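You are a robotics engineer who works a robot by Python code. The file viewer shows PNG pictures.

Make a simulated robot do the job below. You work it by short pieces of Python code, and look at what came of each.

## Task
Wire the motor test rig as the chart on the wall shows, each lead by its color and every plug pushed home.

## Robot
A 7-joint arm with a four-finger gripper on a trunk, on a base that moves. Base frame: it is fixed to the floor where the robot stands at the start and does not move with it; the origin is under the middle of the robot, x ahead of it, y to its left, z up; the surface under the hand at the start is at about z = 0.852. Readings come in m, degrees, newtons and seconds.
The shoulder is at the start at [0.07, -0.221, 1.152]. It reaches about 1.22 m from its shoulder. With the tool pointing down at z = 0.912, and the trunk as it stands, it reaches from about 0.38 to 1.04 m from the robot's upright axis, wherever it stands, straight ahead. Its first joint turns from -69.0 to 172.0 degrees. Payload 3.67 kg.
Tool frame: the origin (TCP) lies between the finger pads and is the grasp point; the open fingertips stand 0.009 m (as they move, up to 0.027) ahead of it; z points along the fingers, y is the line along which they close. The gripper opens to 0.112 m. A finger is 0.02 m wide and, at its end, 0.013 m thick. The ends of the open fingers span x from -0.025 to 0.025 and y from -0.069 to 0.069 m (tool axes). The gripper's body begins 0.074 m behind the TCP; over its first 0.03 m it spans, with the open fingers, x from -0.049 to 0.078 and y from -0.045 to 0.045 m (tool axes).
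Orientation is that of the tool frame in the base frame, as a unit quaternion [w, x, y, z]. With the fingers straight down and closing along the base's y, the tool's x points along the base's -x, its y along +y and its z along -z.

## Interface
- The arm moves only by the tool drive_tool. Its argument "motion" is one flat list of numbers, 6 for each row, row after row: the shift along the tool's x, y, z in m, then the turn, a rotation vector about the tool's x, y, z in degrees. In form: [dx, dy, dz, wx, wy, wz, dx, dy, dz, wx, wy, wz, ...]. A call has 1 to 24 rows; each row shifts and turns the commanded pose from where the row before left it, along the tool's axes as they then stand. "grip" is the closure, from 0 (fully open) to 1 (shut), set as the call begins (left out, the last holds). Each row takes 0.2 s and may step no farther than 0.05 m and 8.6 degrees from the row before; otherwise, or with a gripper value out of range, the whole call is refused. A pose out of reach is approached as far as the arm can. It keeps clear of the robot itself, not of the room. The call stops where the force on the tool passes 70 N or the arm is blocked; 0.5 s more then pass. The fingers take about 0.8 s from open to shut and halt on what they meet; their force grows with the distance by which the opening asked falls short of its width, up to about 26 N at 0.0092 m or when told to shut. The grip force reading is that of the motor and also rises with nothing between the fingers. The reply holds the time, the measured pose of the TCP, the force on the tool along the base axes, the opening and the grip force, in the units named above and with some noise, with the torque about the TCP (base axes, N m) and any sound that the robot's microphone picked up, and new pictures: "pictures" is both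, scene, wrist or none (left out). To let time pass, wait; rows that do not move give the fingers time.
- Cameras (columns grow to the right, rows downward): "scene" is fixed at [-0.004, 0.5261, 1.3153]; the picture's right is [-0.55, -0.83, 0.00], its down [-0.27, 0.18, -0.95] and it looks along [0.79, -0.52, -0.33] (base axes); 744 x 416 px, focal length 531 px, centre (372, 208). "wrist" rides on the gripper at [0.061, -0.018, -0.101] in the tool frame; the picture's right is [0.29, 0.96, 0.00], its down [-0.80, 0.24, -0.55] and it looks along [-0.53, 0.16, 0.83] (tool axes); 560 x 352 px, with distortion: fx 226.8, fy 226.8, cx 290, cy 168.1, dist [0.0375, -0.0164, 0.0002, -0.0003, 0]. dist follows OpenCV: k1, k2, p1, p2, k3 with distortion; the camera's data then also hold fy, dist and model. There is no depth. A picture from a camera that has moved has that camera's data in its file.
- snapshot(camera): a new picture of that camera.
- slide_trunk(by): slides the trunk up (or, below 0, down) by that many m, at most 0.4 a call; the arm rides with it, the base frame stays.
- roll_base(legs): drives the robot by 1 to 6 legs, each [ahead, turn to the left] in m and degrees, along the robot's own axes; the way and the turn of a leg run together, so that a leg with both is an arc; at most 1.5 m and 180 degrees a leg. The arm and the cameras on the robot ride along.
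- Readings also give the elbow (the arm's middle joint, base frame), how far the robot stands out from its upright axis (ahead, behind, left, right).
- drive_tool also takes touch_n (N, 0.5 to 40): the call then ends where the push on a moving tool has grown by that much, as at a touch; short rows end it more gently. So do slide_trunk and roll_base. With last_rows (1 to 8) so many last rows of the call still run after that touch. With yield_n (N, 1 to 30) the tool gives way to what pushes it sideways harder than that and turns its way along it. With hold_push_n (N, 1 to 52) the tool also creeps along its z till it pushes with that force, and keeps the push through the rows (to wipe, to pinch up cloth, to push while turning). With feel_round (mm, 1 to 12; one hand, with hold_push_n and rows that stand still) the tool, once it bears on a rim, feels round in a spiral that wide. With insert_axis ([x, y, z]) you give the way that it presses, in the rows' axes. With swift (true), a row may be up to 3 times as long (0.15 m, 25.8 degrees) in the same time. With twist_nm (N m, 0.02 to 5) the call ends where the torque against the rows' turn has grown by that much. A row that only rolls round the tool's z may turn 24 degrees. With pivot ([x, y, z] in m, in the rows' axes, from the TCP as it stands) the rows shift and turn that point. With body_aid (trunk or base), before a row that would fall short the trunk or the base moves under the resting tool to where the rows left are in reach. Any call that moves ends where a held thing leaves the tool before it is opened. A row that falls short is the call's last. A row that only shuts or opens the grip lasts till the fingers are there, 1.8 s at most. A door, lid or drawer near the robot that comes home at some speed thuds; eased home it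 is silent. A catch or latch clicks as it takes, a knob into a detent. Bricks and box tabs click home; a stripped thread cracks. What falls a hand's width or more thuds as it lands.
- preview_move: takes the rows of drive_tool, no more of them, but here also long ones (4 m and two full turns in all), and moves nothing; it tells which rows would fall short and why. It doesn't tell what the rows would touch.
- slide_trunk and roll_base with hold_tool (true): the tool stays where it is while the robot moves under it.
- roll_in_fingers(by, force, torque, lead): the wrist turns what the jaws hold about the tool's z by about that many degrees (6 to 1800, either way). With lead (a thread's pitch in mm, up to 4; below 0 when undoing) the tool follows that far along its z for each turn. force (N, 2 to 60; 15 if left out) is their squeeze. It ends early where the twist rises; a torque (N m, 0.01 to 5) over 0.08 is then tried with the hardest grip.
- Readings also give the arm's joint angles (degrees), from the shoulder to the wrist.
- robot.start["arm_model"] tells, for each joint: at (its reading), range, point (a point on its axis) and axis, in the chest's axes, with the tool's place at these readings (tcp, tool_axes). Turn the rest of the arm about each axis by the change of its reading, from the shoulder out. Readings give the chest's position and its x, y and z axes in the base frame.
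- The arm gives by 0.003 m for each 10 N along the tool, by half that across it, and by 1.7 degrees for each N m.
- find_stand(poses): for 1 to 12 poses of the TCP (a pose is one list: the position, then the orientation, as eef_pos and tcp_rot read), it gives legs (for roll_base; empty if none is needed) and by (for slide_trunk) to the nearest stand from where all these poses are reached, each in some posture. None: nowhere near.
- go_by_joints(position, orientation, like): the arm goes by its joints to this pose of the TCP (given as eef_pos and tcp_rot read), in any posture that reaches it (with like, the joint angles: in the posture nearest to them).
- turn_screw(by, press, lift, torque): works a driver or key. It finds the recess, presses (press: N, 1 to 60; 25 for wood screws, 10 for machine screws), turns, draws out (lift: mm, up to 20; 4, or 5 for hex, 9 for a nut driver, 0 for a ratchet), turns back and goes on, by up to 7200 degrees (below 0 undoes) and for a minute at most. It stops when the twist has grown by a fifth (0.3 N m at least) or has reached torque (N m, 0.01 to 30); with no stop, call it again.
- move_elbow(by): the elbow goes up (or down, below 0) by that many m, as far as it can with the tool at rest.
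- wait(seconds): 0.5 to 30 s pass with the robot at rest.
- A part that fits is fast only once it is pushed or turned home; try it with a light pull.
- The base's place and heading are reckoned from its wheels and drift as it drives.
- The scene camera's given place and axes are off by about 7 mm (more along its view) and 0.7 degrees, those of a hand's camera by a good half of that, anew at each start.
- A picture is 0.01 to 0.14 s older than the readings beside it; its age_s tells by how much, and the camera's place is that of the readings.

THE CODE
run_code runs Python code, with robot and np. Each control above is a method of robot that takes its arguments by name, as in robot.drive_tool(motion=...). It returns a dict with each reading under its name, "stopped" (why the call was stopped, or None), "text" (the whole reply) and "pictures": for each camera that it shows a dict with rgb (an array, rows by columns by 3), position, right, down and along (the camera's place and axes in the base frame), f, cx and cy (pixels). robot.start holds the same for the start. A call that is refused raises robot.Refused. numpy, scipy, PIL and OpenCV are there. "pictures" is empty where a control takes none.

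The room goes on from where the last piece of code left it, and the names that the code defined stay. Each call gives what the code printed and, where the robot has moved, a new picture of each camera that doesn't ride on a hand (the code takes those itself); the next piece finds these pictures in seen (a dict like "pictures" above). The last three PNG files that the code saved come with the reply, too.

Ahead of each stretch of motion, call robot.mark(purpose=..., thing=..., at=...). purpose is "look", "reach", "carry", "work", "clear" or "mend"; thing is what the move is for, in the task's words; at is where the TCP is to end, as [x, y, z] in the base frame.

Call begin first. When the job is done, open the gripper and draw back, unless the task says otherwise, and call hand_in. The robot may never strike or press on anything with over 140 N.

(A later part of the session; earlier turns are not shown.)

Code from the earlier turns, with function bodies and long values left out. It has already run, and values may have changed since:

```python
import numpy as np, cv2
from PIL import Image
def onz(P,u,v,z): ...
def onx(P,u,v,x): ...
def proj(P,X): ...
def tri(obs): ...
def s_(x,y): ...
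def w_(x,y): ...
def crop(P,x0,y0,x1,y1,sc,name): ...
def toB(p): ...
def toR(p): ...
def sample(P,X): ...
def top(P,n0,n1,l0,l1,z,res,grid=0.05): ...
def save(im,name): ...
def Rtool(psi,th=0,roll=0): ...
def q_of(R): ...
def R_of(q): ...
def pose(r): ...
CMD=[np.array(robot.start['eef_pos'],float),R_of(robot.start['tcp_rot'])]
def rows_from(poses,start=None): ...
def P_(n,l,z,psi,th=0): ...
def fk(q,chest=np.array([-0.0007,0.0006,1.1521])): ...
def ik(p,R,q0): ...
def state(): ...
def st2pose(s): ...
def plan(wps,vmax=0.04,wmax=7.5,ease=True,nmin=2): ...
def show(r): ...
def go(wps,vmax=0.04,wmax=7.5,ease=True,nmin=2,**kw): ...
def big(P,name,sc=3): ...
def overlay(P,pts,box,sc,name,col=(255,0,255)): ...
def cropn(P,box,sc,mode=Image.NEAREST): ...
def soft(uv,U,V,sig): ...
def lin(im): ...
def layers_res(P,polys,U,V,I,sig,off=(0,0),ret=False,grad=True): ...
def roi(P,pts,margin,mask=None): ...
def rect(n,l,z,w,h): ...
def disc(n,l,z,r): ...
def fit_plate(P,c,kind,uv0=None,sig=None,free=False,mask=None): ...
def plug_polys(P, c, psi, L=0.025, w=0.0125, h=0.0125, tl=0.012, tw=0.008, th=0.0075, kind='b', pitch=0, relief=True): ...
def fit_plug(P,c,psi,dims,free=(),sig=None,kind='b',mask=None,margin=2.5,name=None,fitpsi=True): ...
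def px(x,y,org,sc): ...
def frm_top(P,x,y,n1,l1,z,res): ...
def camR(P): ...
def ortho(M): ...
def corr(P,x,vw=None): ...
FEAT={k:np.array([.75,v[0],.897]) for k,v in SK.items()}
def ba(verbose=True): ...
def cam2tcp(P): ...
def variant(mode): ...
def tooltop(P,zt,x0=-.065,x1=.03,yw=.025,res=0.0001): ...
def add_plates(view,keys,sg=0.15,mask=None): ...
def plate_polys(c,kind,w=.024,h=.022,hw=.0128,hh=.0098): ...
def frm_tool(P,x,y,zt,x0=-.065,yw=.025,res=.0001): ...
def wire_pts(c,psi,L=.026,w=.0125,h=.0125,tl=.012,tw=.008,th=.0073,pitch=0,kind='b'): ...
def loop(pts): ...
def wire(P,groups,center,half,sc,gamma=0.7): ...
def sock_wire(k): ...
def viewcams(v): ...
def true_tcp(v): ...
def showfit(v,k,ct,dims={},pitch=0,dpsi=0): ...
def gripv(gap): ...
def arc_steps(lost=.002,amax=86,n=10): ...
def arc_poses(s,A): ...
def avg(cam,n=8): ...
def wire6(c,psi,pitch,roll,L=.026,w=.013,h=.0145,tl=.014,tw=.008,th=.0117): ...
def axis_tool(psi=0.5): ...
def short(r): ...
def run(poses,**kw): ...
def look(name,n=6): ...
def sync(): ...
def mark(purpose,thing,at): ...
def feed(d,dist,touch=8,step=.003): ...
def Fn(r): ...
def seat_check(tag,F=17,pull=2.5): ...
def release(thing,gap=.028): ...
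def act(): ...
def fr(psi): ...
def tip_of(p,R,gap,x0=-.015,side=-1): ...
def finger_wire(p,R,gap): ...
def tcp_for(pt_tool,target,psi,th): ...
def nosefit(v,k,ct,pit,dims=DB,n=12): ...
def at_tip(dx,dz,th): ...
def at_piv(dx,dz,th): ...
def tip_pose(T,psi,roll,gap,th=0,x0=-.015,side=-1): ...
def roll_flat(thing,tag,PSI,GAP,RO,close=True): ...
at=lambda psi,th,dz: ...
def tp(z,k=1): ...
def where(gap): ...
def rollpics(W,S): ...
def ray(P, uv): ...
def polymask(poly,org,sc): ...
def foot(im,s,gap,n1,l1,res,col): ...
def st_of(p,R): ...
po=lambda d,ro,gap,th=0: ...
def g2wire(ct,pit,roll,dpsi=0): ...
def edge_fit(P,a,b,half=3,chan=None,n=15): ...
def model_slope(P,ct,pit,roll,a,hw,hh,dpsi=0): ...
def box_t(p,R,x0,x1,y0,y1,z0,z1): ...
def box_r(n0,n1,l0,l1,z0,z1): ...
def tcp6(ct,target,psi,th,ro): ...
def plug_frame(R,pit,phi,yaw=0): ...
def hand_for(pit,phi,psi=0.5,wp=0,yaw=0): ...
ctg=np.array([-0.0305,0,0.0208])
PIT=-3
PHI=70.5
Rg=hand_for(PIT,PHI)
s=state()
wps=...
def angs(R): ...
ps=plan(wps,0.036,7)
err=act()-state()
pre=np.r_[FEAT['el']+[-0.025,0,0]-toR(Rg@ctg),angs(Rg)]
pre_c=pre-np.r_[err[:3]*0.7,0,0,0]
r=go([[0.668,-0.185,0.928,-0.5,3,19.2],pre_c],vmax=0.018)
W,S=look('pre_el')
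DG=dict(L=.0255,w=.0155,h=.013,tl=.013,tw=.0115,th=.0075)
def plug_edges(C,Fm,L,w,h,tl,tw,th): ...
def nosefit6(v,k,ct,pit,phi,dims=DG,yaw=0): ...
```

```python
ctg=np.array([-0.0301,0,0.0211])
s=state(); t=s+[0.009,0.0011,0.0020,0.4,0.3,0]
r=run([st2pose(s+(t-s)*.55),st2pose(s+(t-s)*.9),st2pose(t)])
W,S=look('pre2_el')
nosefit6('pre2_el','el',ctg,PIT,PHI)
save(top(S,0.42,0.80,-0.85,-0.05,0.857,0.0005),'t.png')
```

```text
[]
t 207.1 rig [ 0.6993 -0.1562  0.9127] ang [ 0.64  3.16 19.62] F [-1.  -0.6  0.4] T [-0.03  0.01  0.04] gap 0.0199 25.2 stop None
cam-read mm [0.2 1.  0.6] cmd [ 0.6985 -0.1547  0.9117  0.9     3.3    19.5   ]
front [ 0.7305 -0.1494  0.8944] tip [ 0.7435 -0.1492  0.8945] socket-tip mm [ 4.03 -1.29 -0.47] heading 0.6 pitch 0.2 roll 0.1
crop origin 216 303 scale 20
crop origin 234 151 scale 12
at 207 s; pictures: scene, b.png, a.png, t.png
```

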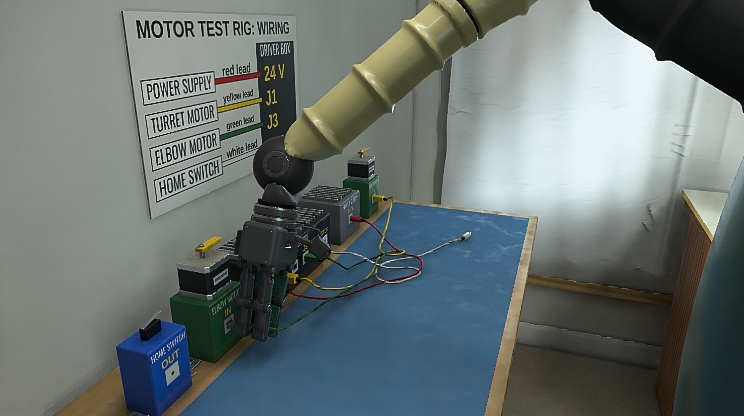

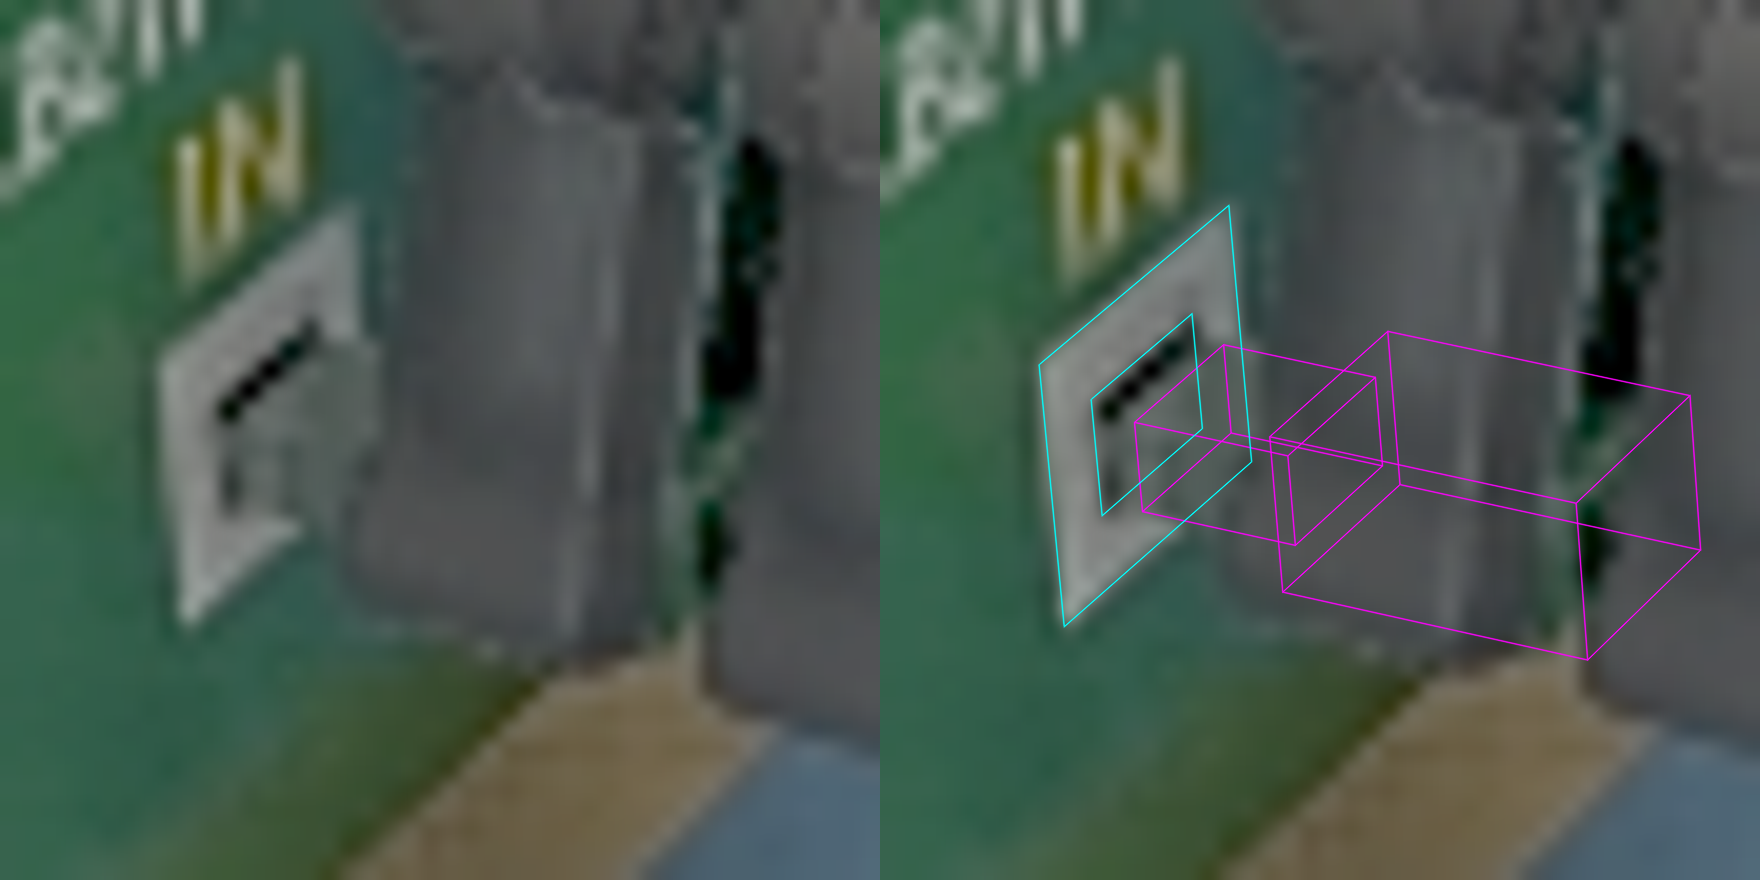

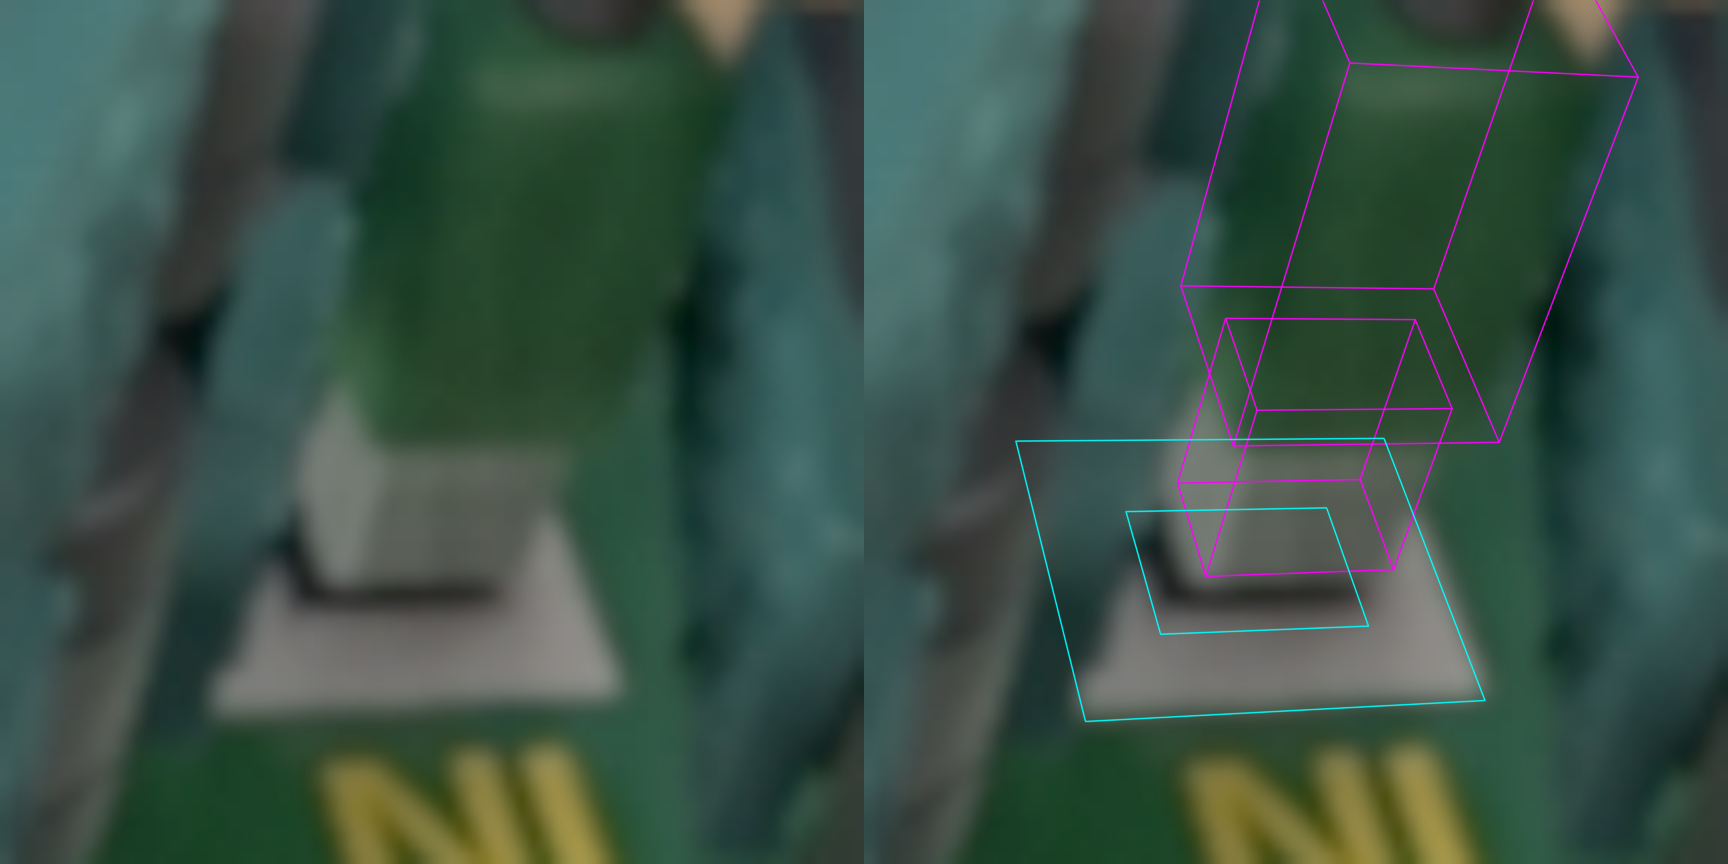

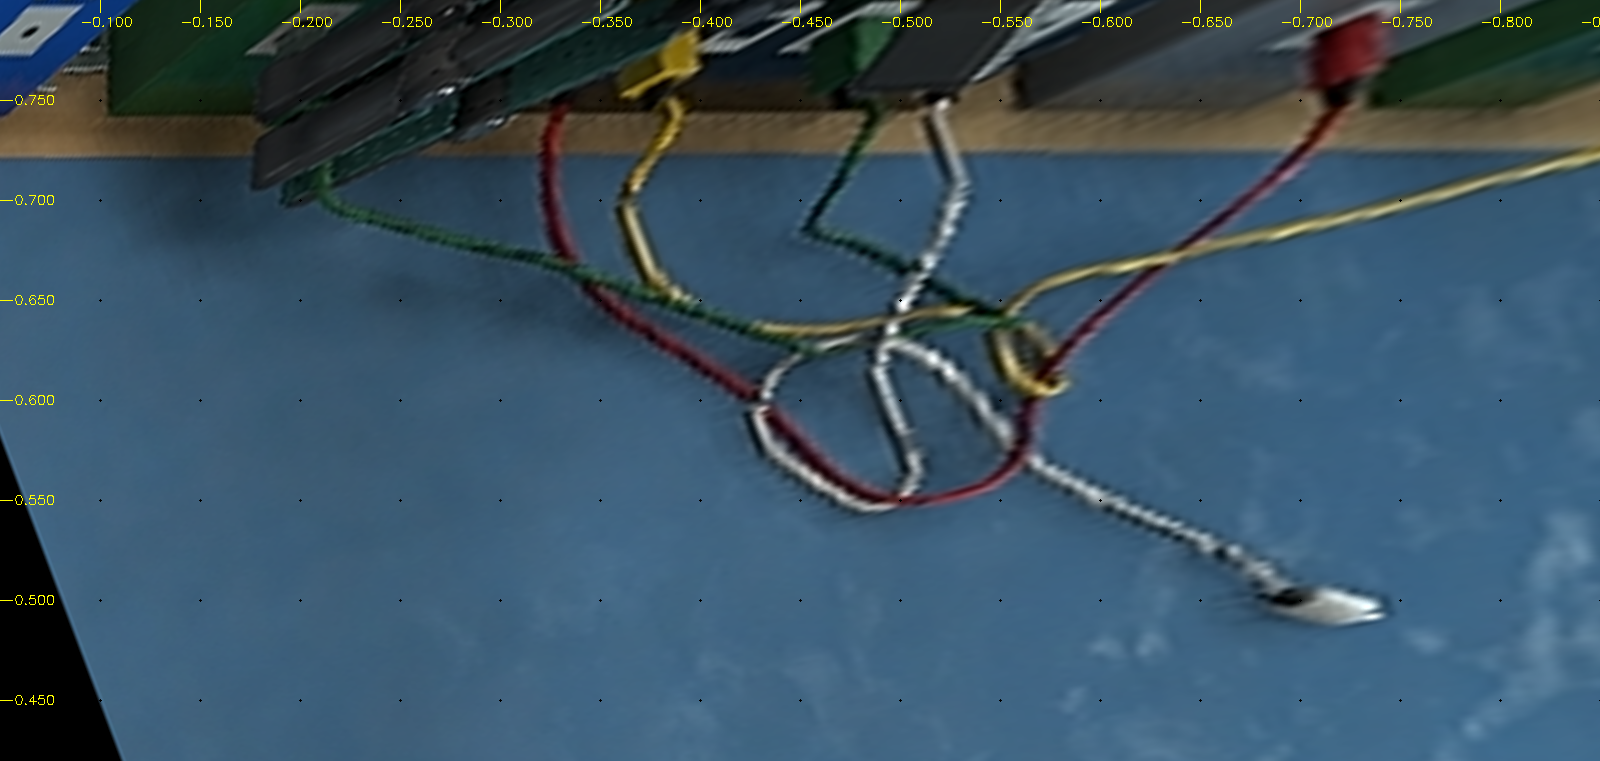

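```python
DG.update(tl=.014,tw=.012)
mark('work','green lead plug into ELBOW MOTOR',FEAT['el']-toR(Rg@ctg))
r=feed([0,-0.0006,-0.0002,0,0,0],0.016,touch=7)
W,S=look('in_el')
nosefit6('in_el','el',ctg,PIT,PHI)
u,v=proj(S,toB([.745,-.17,.985]))[0].astype(int)
save((255*(cropn(S,(u-45,v-40,u+55,v+45),11,Image.BICUBIC)/255.)**.55).astype(np.uint8),'c.png')
```

```text
["stopped in row 4: the force on the tool changed by as much as was asked; the commanded pose now lies on the row's line, as far along as the tool got"]
t 208.4 rig [ 0.7018 -0.1557  0.9132] ang [ 0.48  3.09 19.51] F [ 0.  -1.1 -3.1] T [-0.05  0.07 -0.01] gap 0.0199 26.1 stop stopped in row 4: the force on the tool changed by as much as was asked; the commanded pose now lies on the row's line, as far along as the tool got
cam-read mm [-1.  -0.7 -0.7] cmd [ 0.7018 -0.1557  0.9132  0.4783  3.0937 19.5088]
front [ 0.7329 -0.1489  0.8949] tip [ 0.7469 -0.1488  0.8949] socket-tip mm [ 0.62 -1.72 -0.91] heading 0.4 pitch 0.1 roll 0.0
crop origin 214 303 scale 20
crop origin 234 151 scale 12
at 208 s; pictures: scene, b.png, a.png, c.png
```

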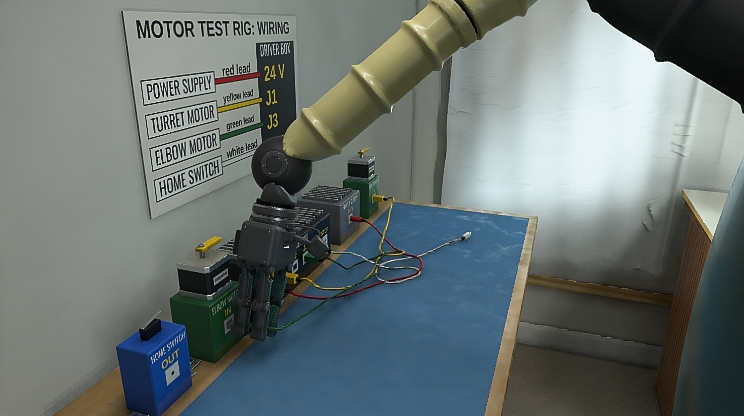

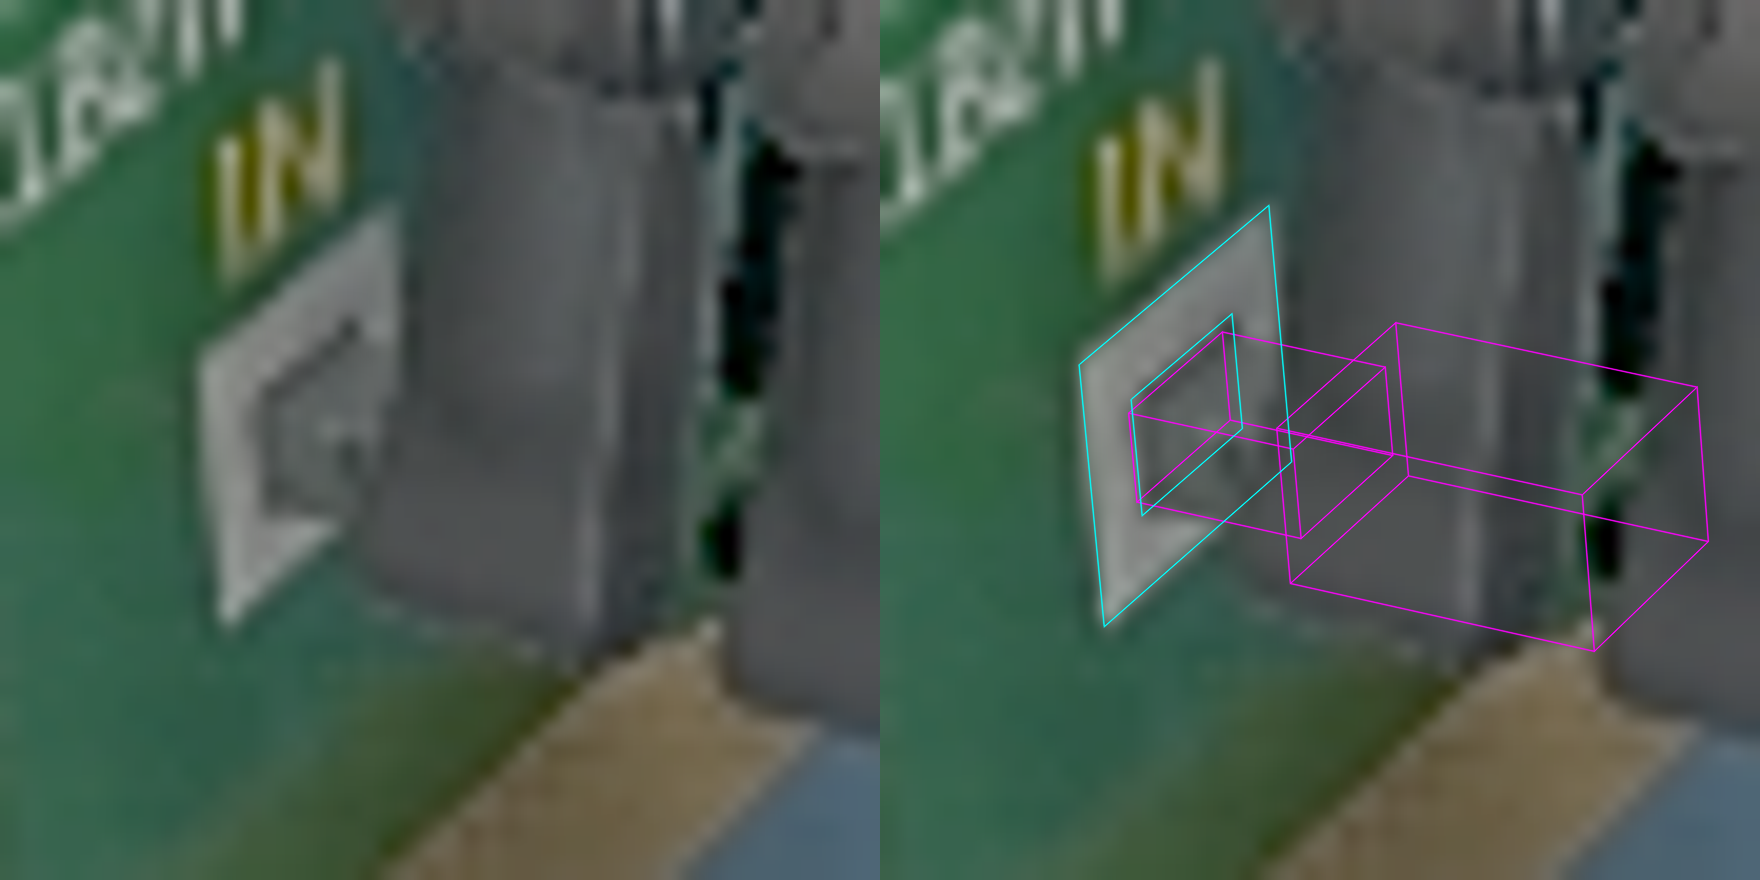

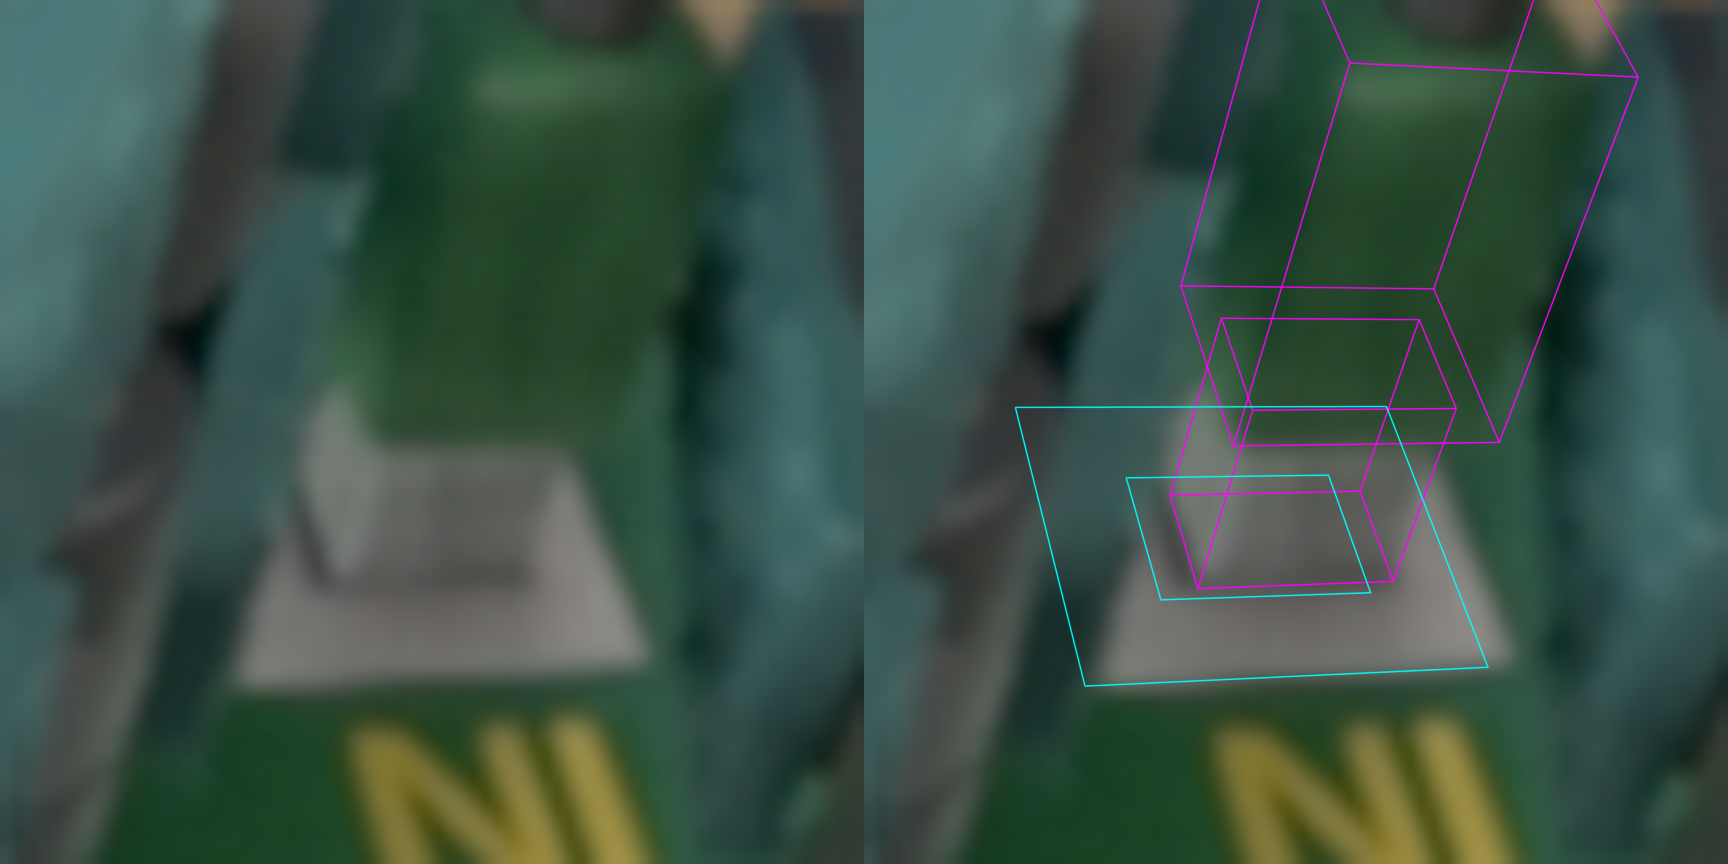

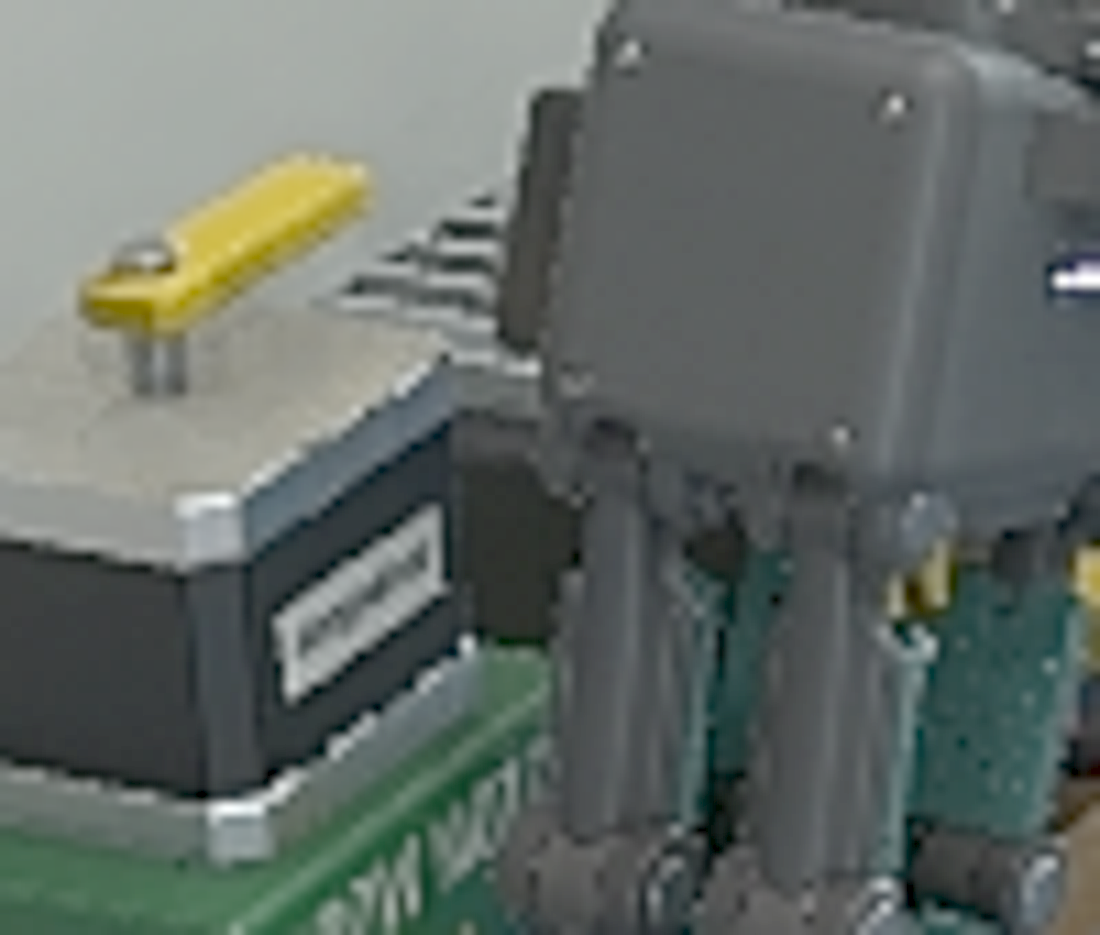

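```python
r=feed([-0.0005,-0.0003,-0.0009,0,0,0],0.0145,touch=8)
W,S=look('in2_el')
nosefit6('in2_el','el',ctg,PIT,PHI)
save((255*(cropn(S,(u-45,v-40,u+55,v+45),11,Image.BICUBIC)/255.)**.55).astype(np.uint8),'c.png')
```

```text
["stopped in row 6: the force on the tool changed by as much as was asked; the commanded pose now lies on the row's line, as far along as the tool got"]
t 210.0 rig [ 0.7087 -0.1575  0.9131] ang [ 0.66  3.27 19.59] F [ 0.7 -0.2  0.3] T [ 0.02 -0.   -0.03] gap 0.0199 25.8 stop stopped in row 6: the force on the tool changed by as much as was asked; the commanded pose now lies on the row's line, as far along as the tool got
cam-read mm [ 0.1  0.7 -0.4] cmd [ 0.7087 -0.1575  0.9131  0.6588  3.2742 19.587 ]
front [ 0.7398 -0.1506  0.8949] tip [ 0.7538 -0.1505  0.8949] socket-tip mm [-6.32 -0.04 -0.96] heading 0.6 pitch 0.3 roll 0.1
crop origin 211 301 scale 20
crop origin 234 151 scale 12
at 210 s; pictures: scene, b.png, a.png, c.png
```

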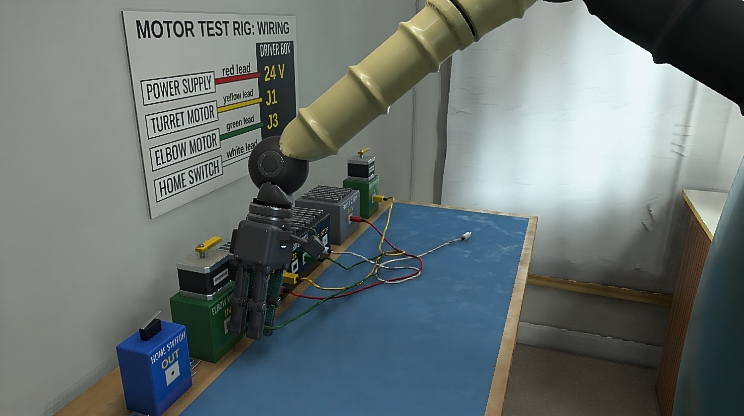

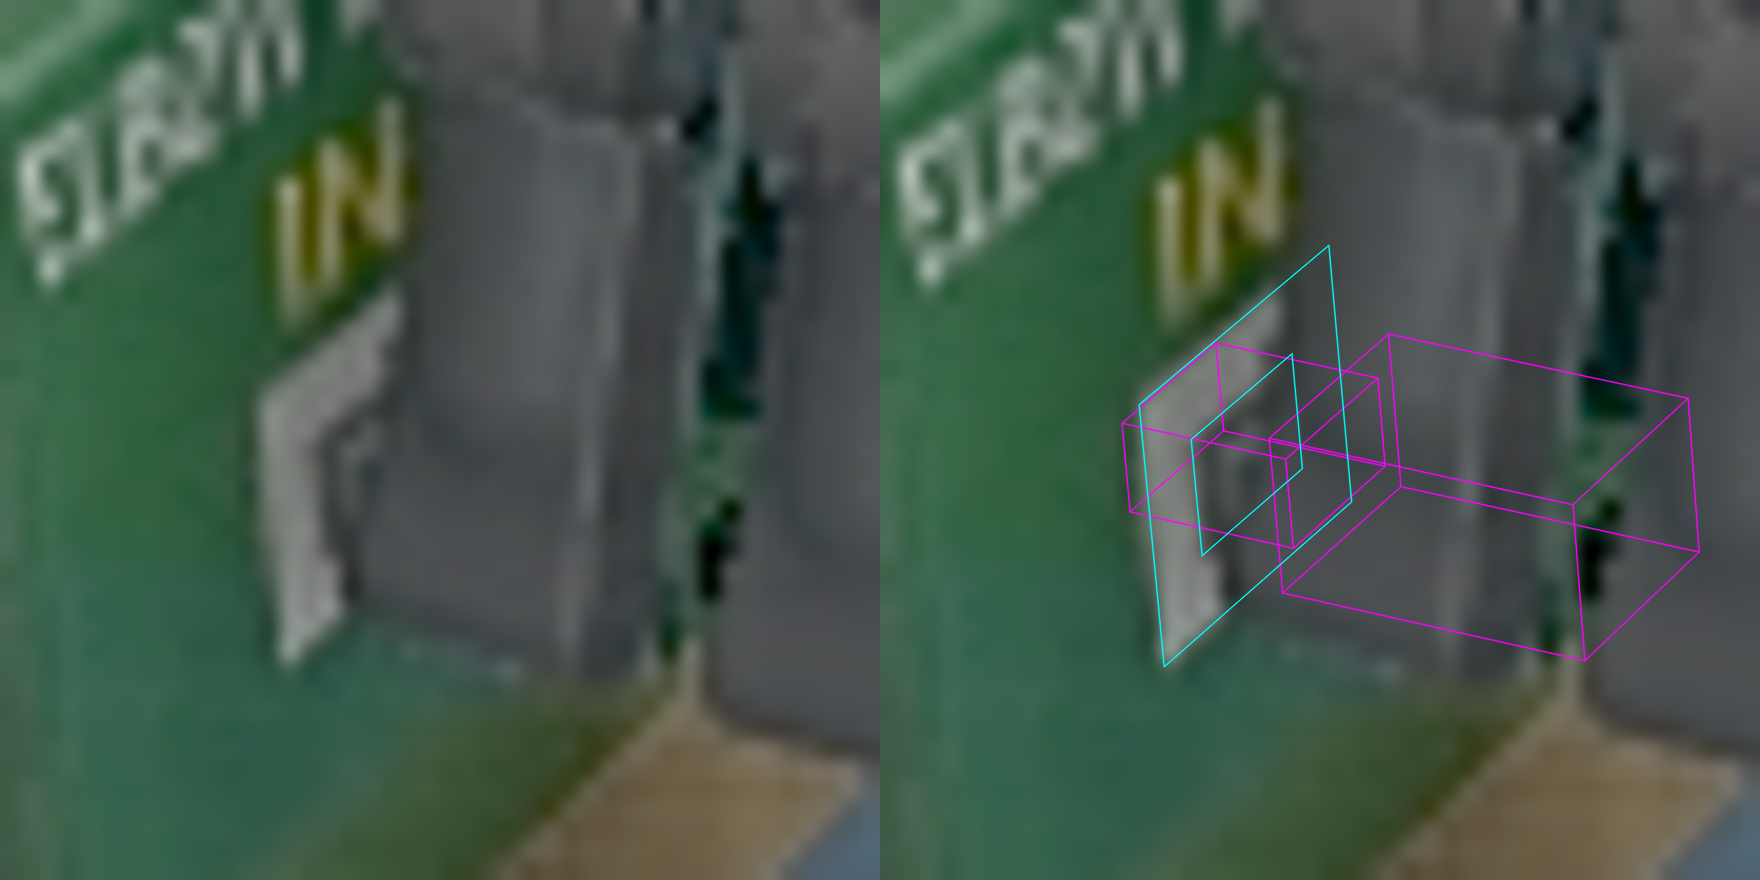

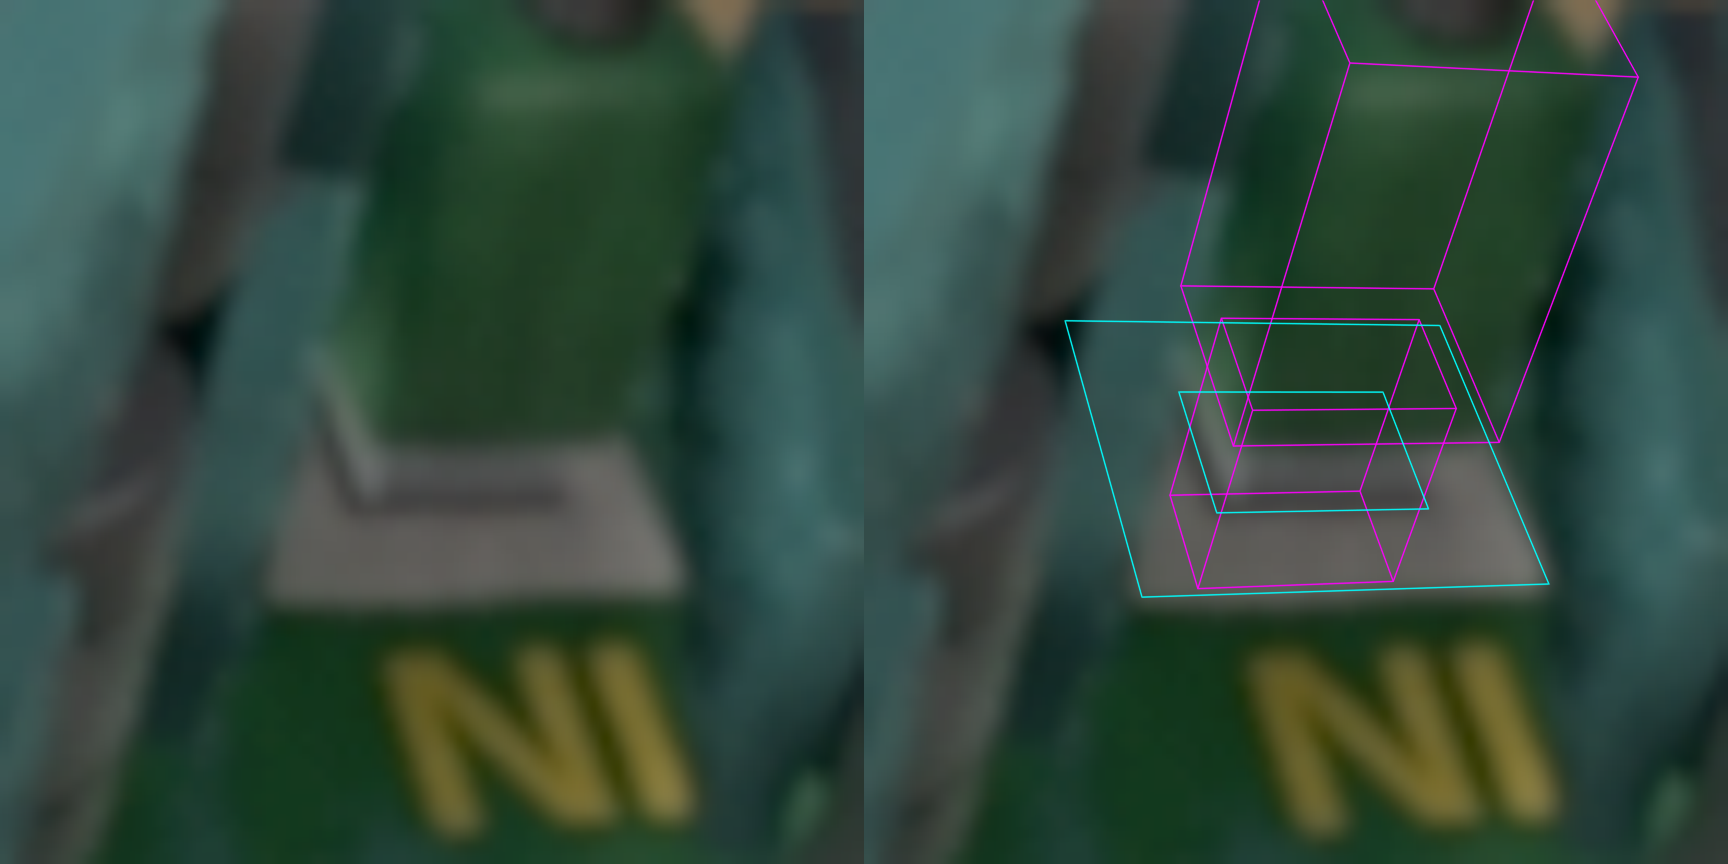

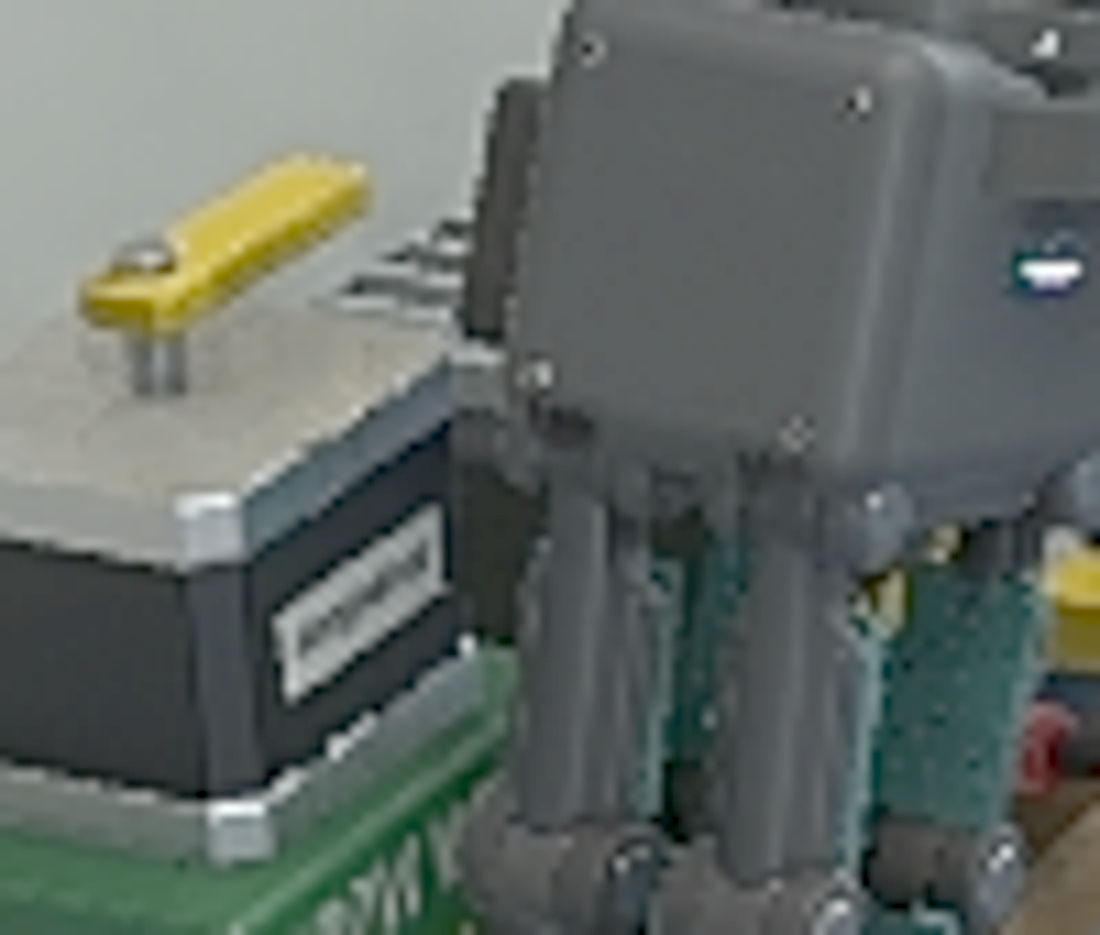

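```python
r=run([tuple(CMD)]*8,hold_push_n=19,insert_axis=axis_tool())
W,S=look('home_el')
nosefit6('home_el','el',ctg,PIT,PHI)
save((255*(cropn(S,(u-45,v-40,u+55,v+45),11,Image.BICUBIC)/255.)**.55).astype(np.uint8),'c.png')
```

```text
['mean force: [-8.56, -8.35, 2.82]', 'heard: snap']
t 211.8 rig [ 0.7148 -0.1572  0.9123] ang [ 0.68  2.73 19.76] F [-18.7  -2.7   4.5] T [0.01 0.2  0.08] gap 0.0193 25.4 stop None
cam-read mm [-2.   1.1  0.4] cmd [ 0.7148 -0.1572  0.9123  0.6788  2.7262 19.7619]
front [ 0.7457 -0.1501  0.8938] tip [ 0.7597 -0.15    0.8937] socket-tip mm [-12.23  -0.56   0.23] heading 0.8 pitch -0.3 roll 0.3
crop origin 207 301 scale 20
crop origin 234 151 scale 12
at 212 s; pictures: scene, b.png, a.png, c.png
```

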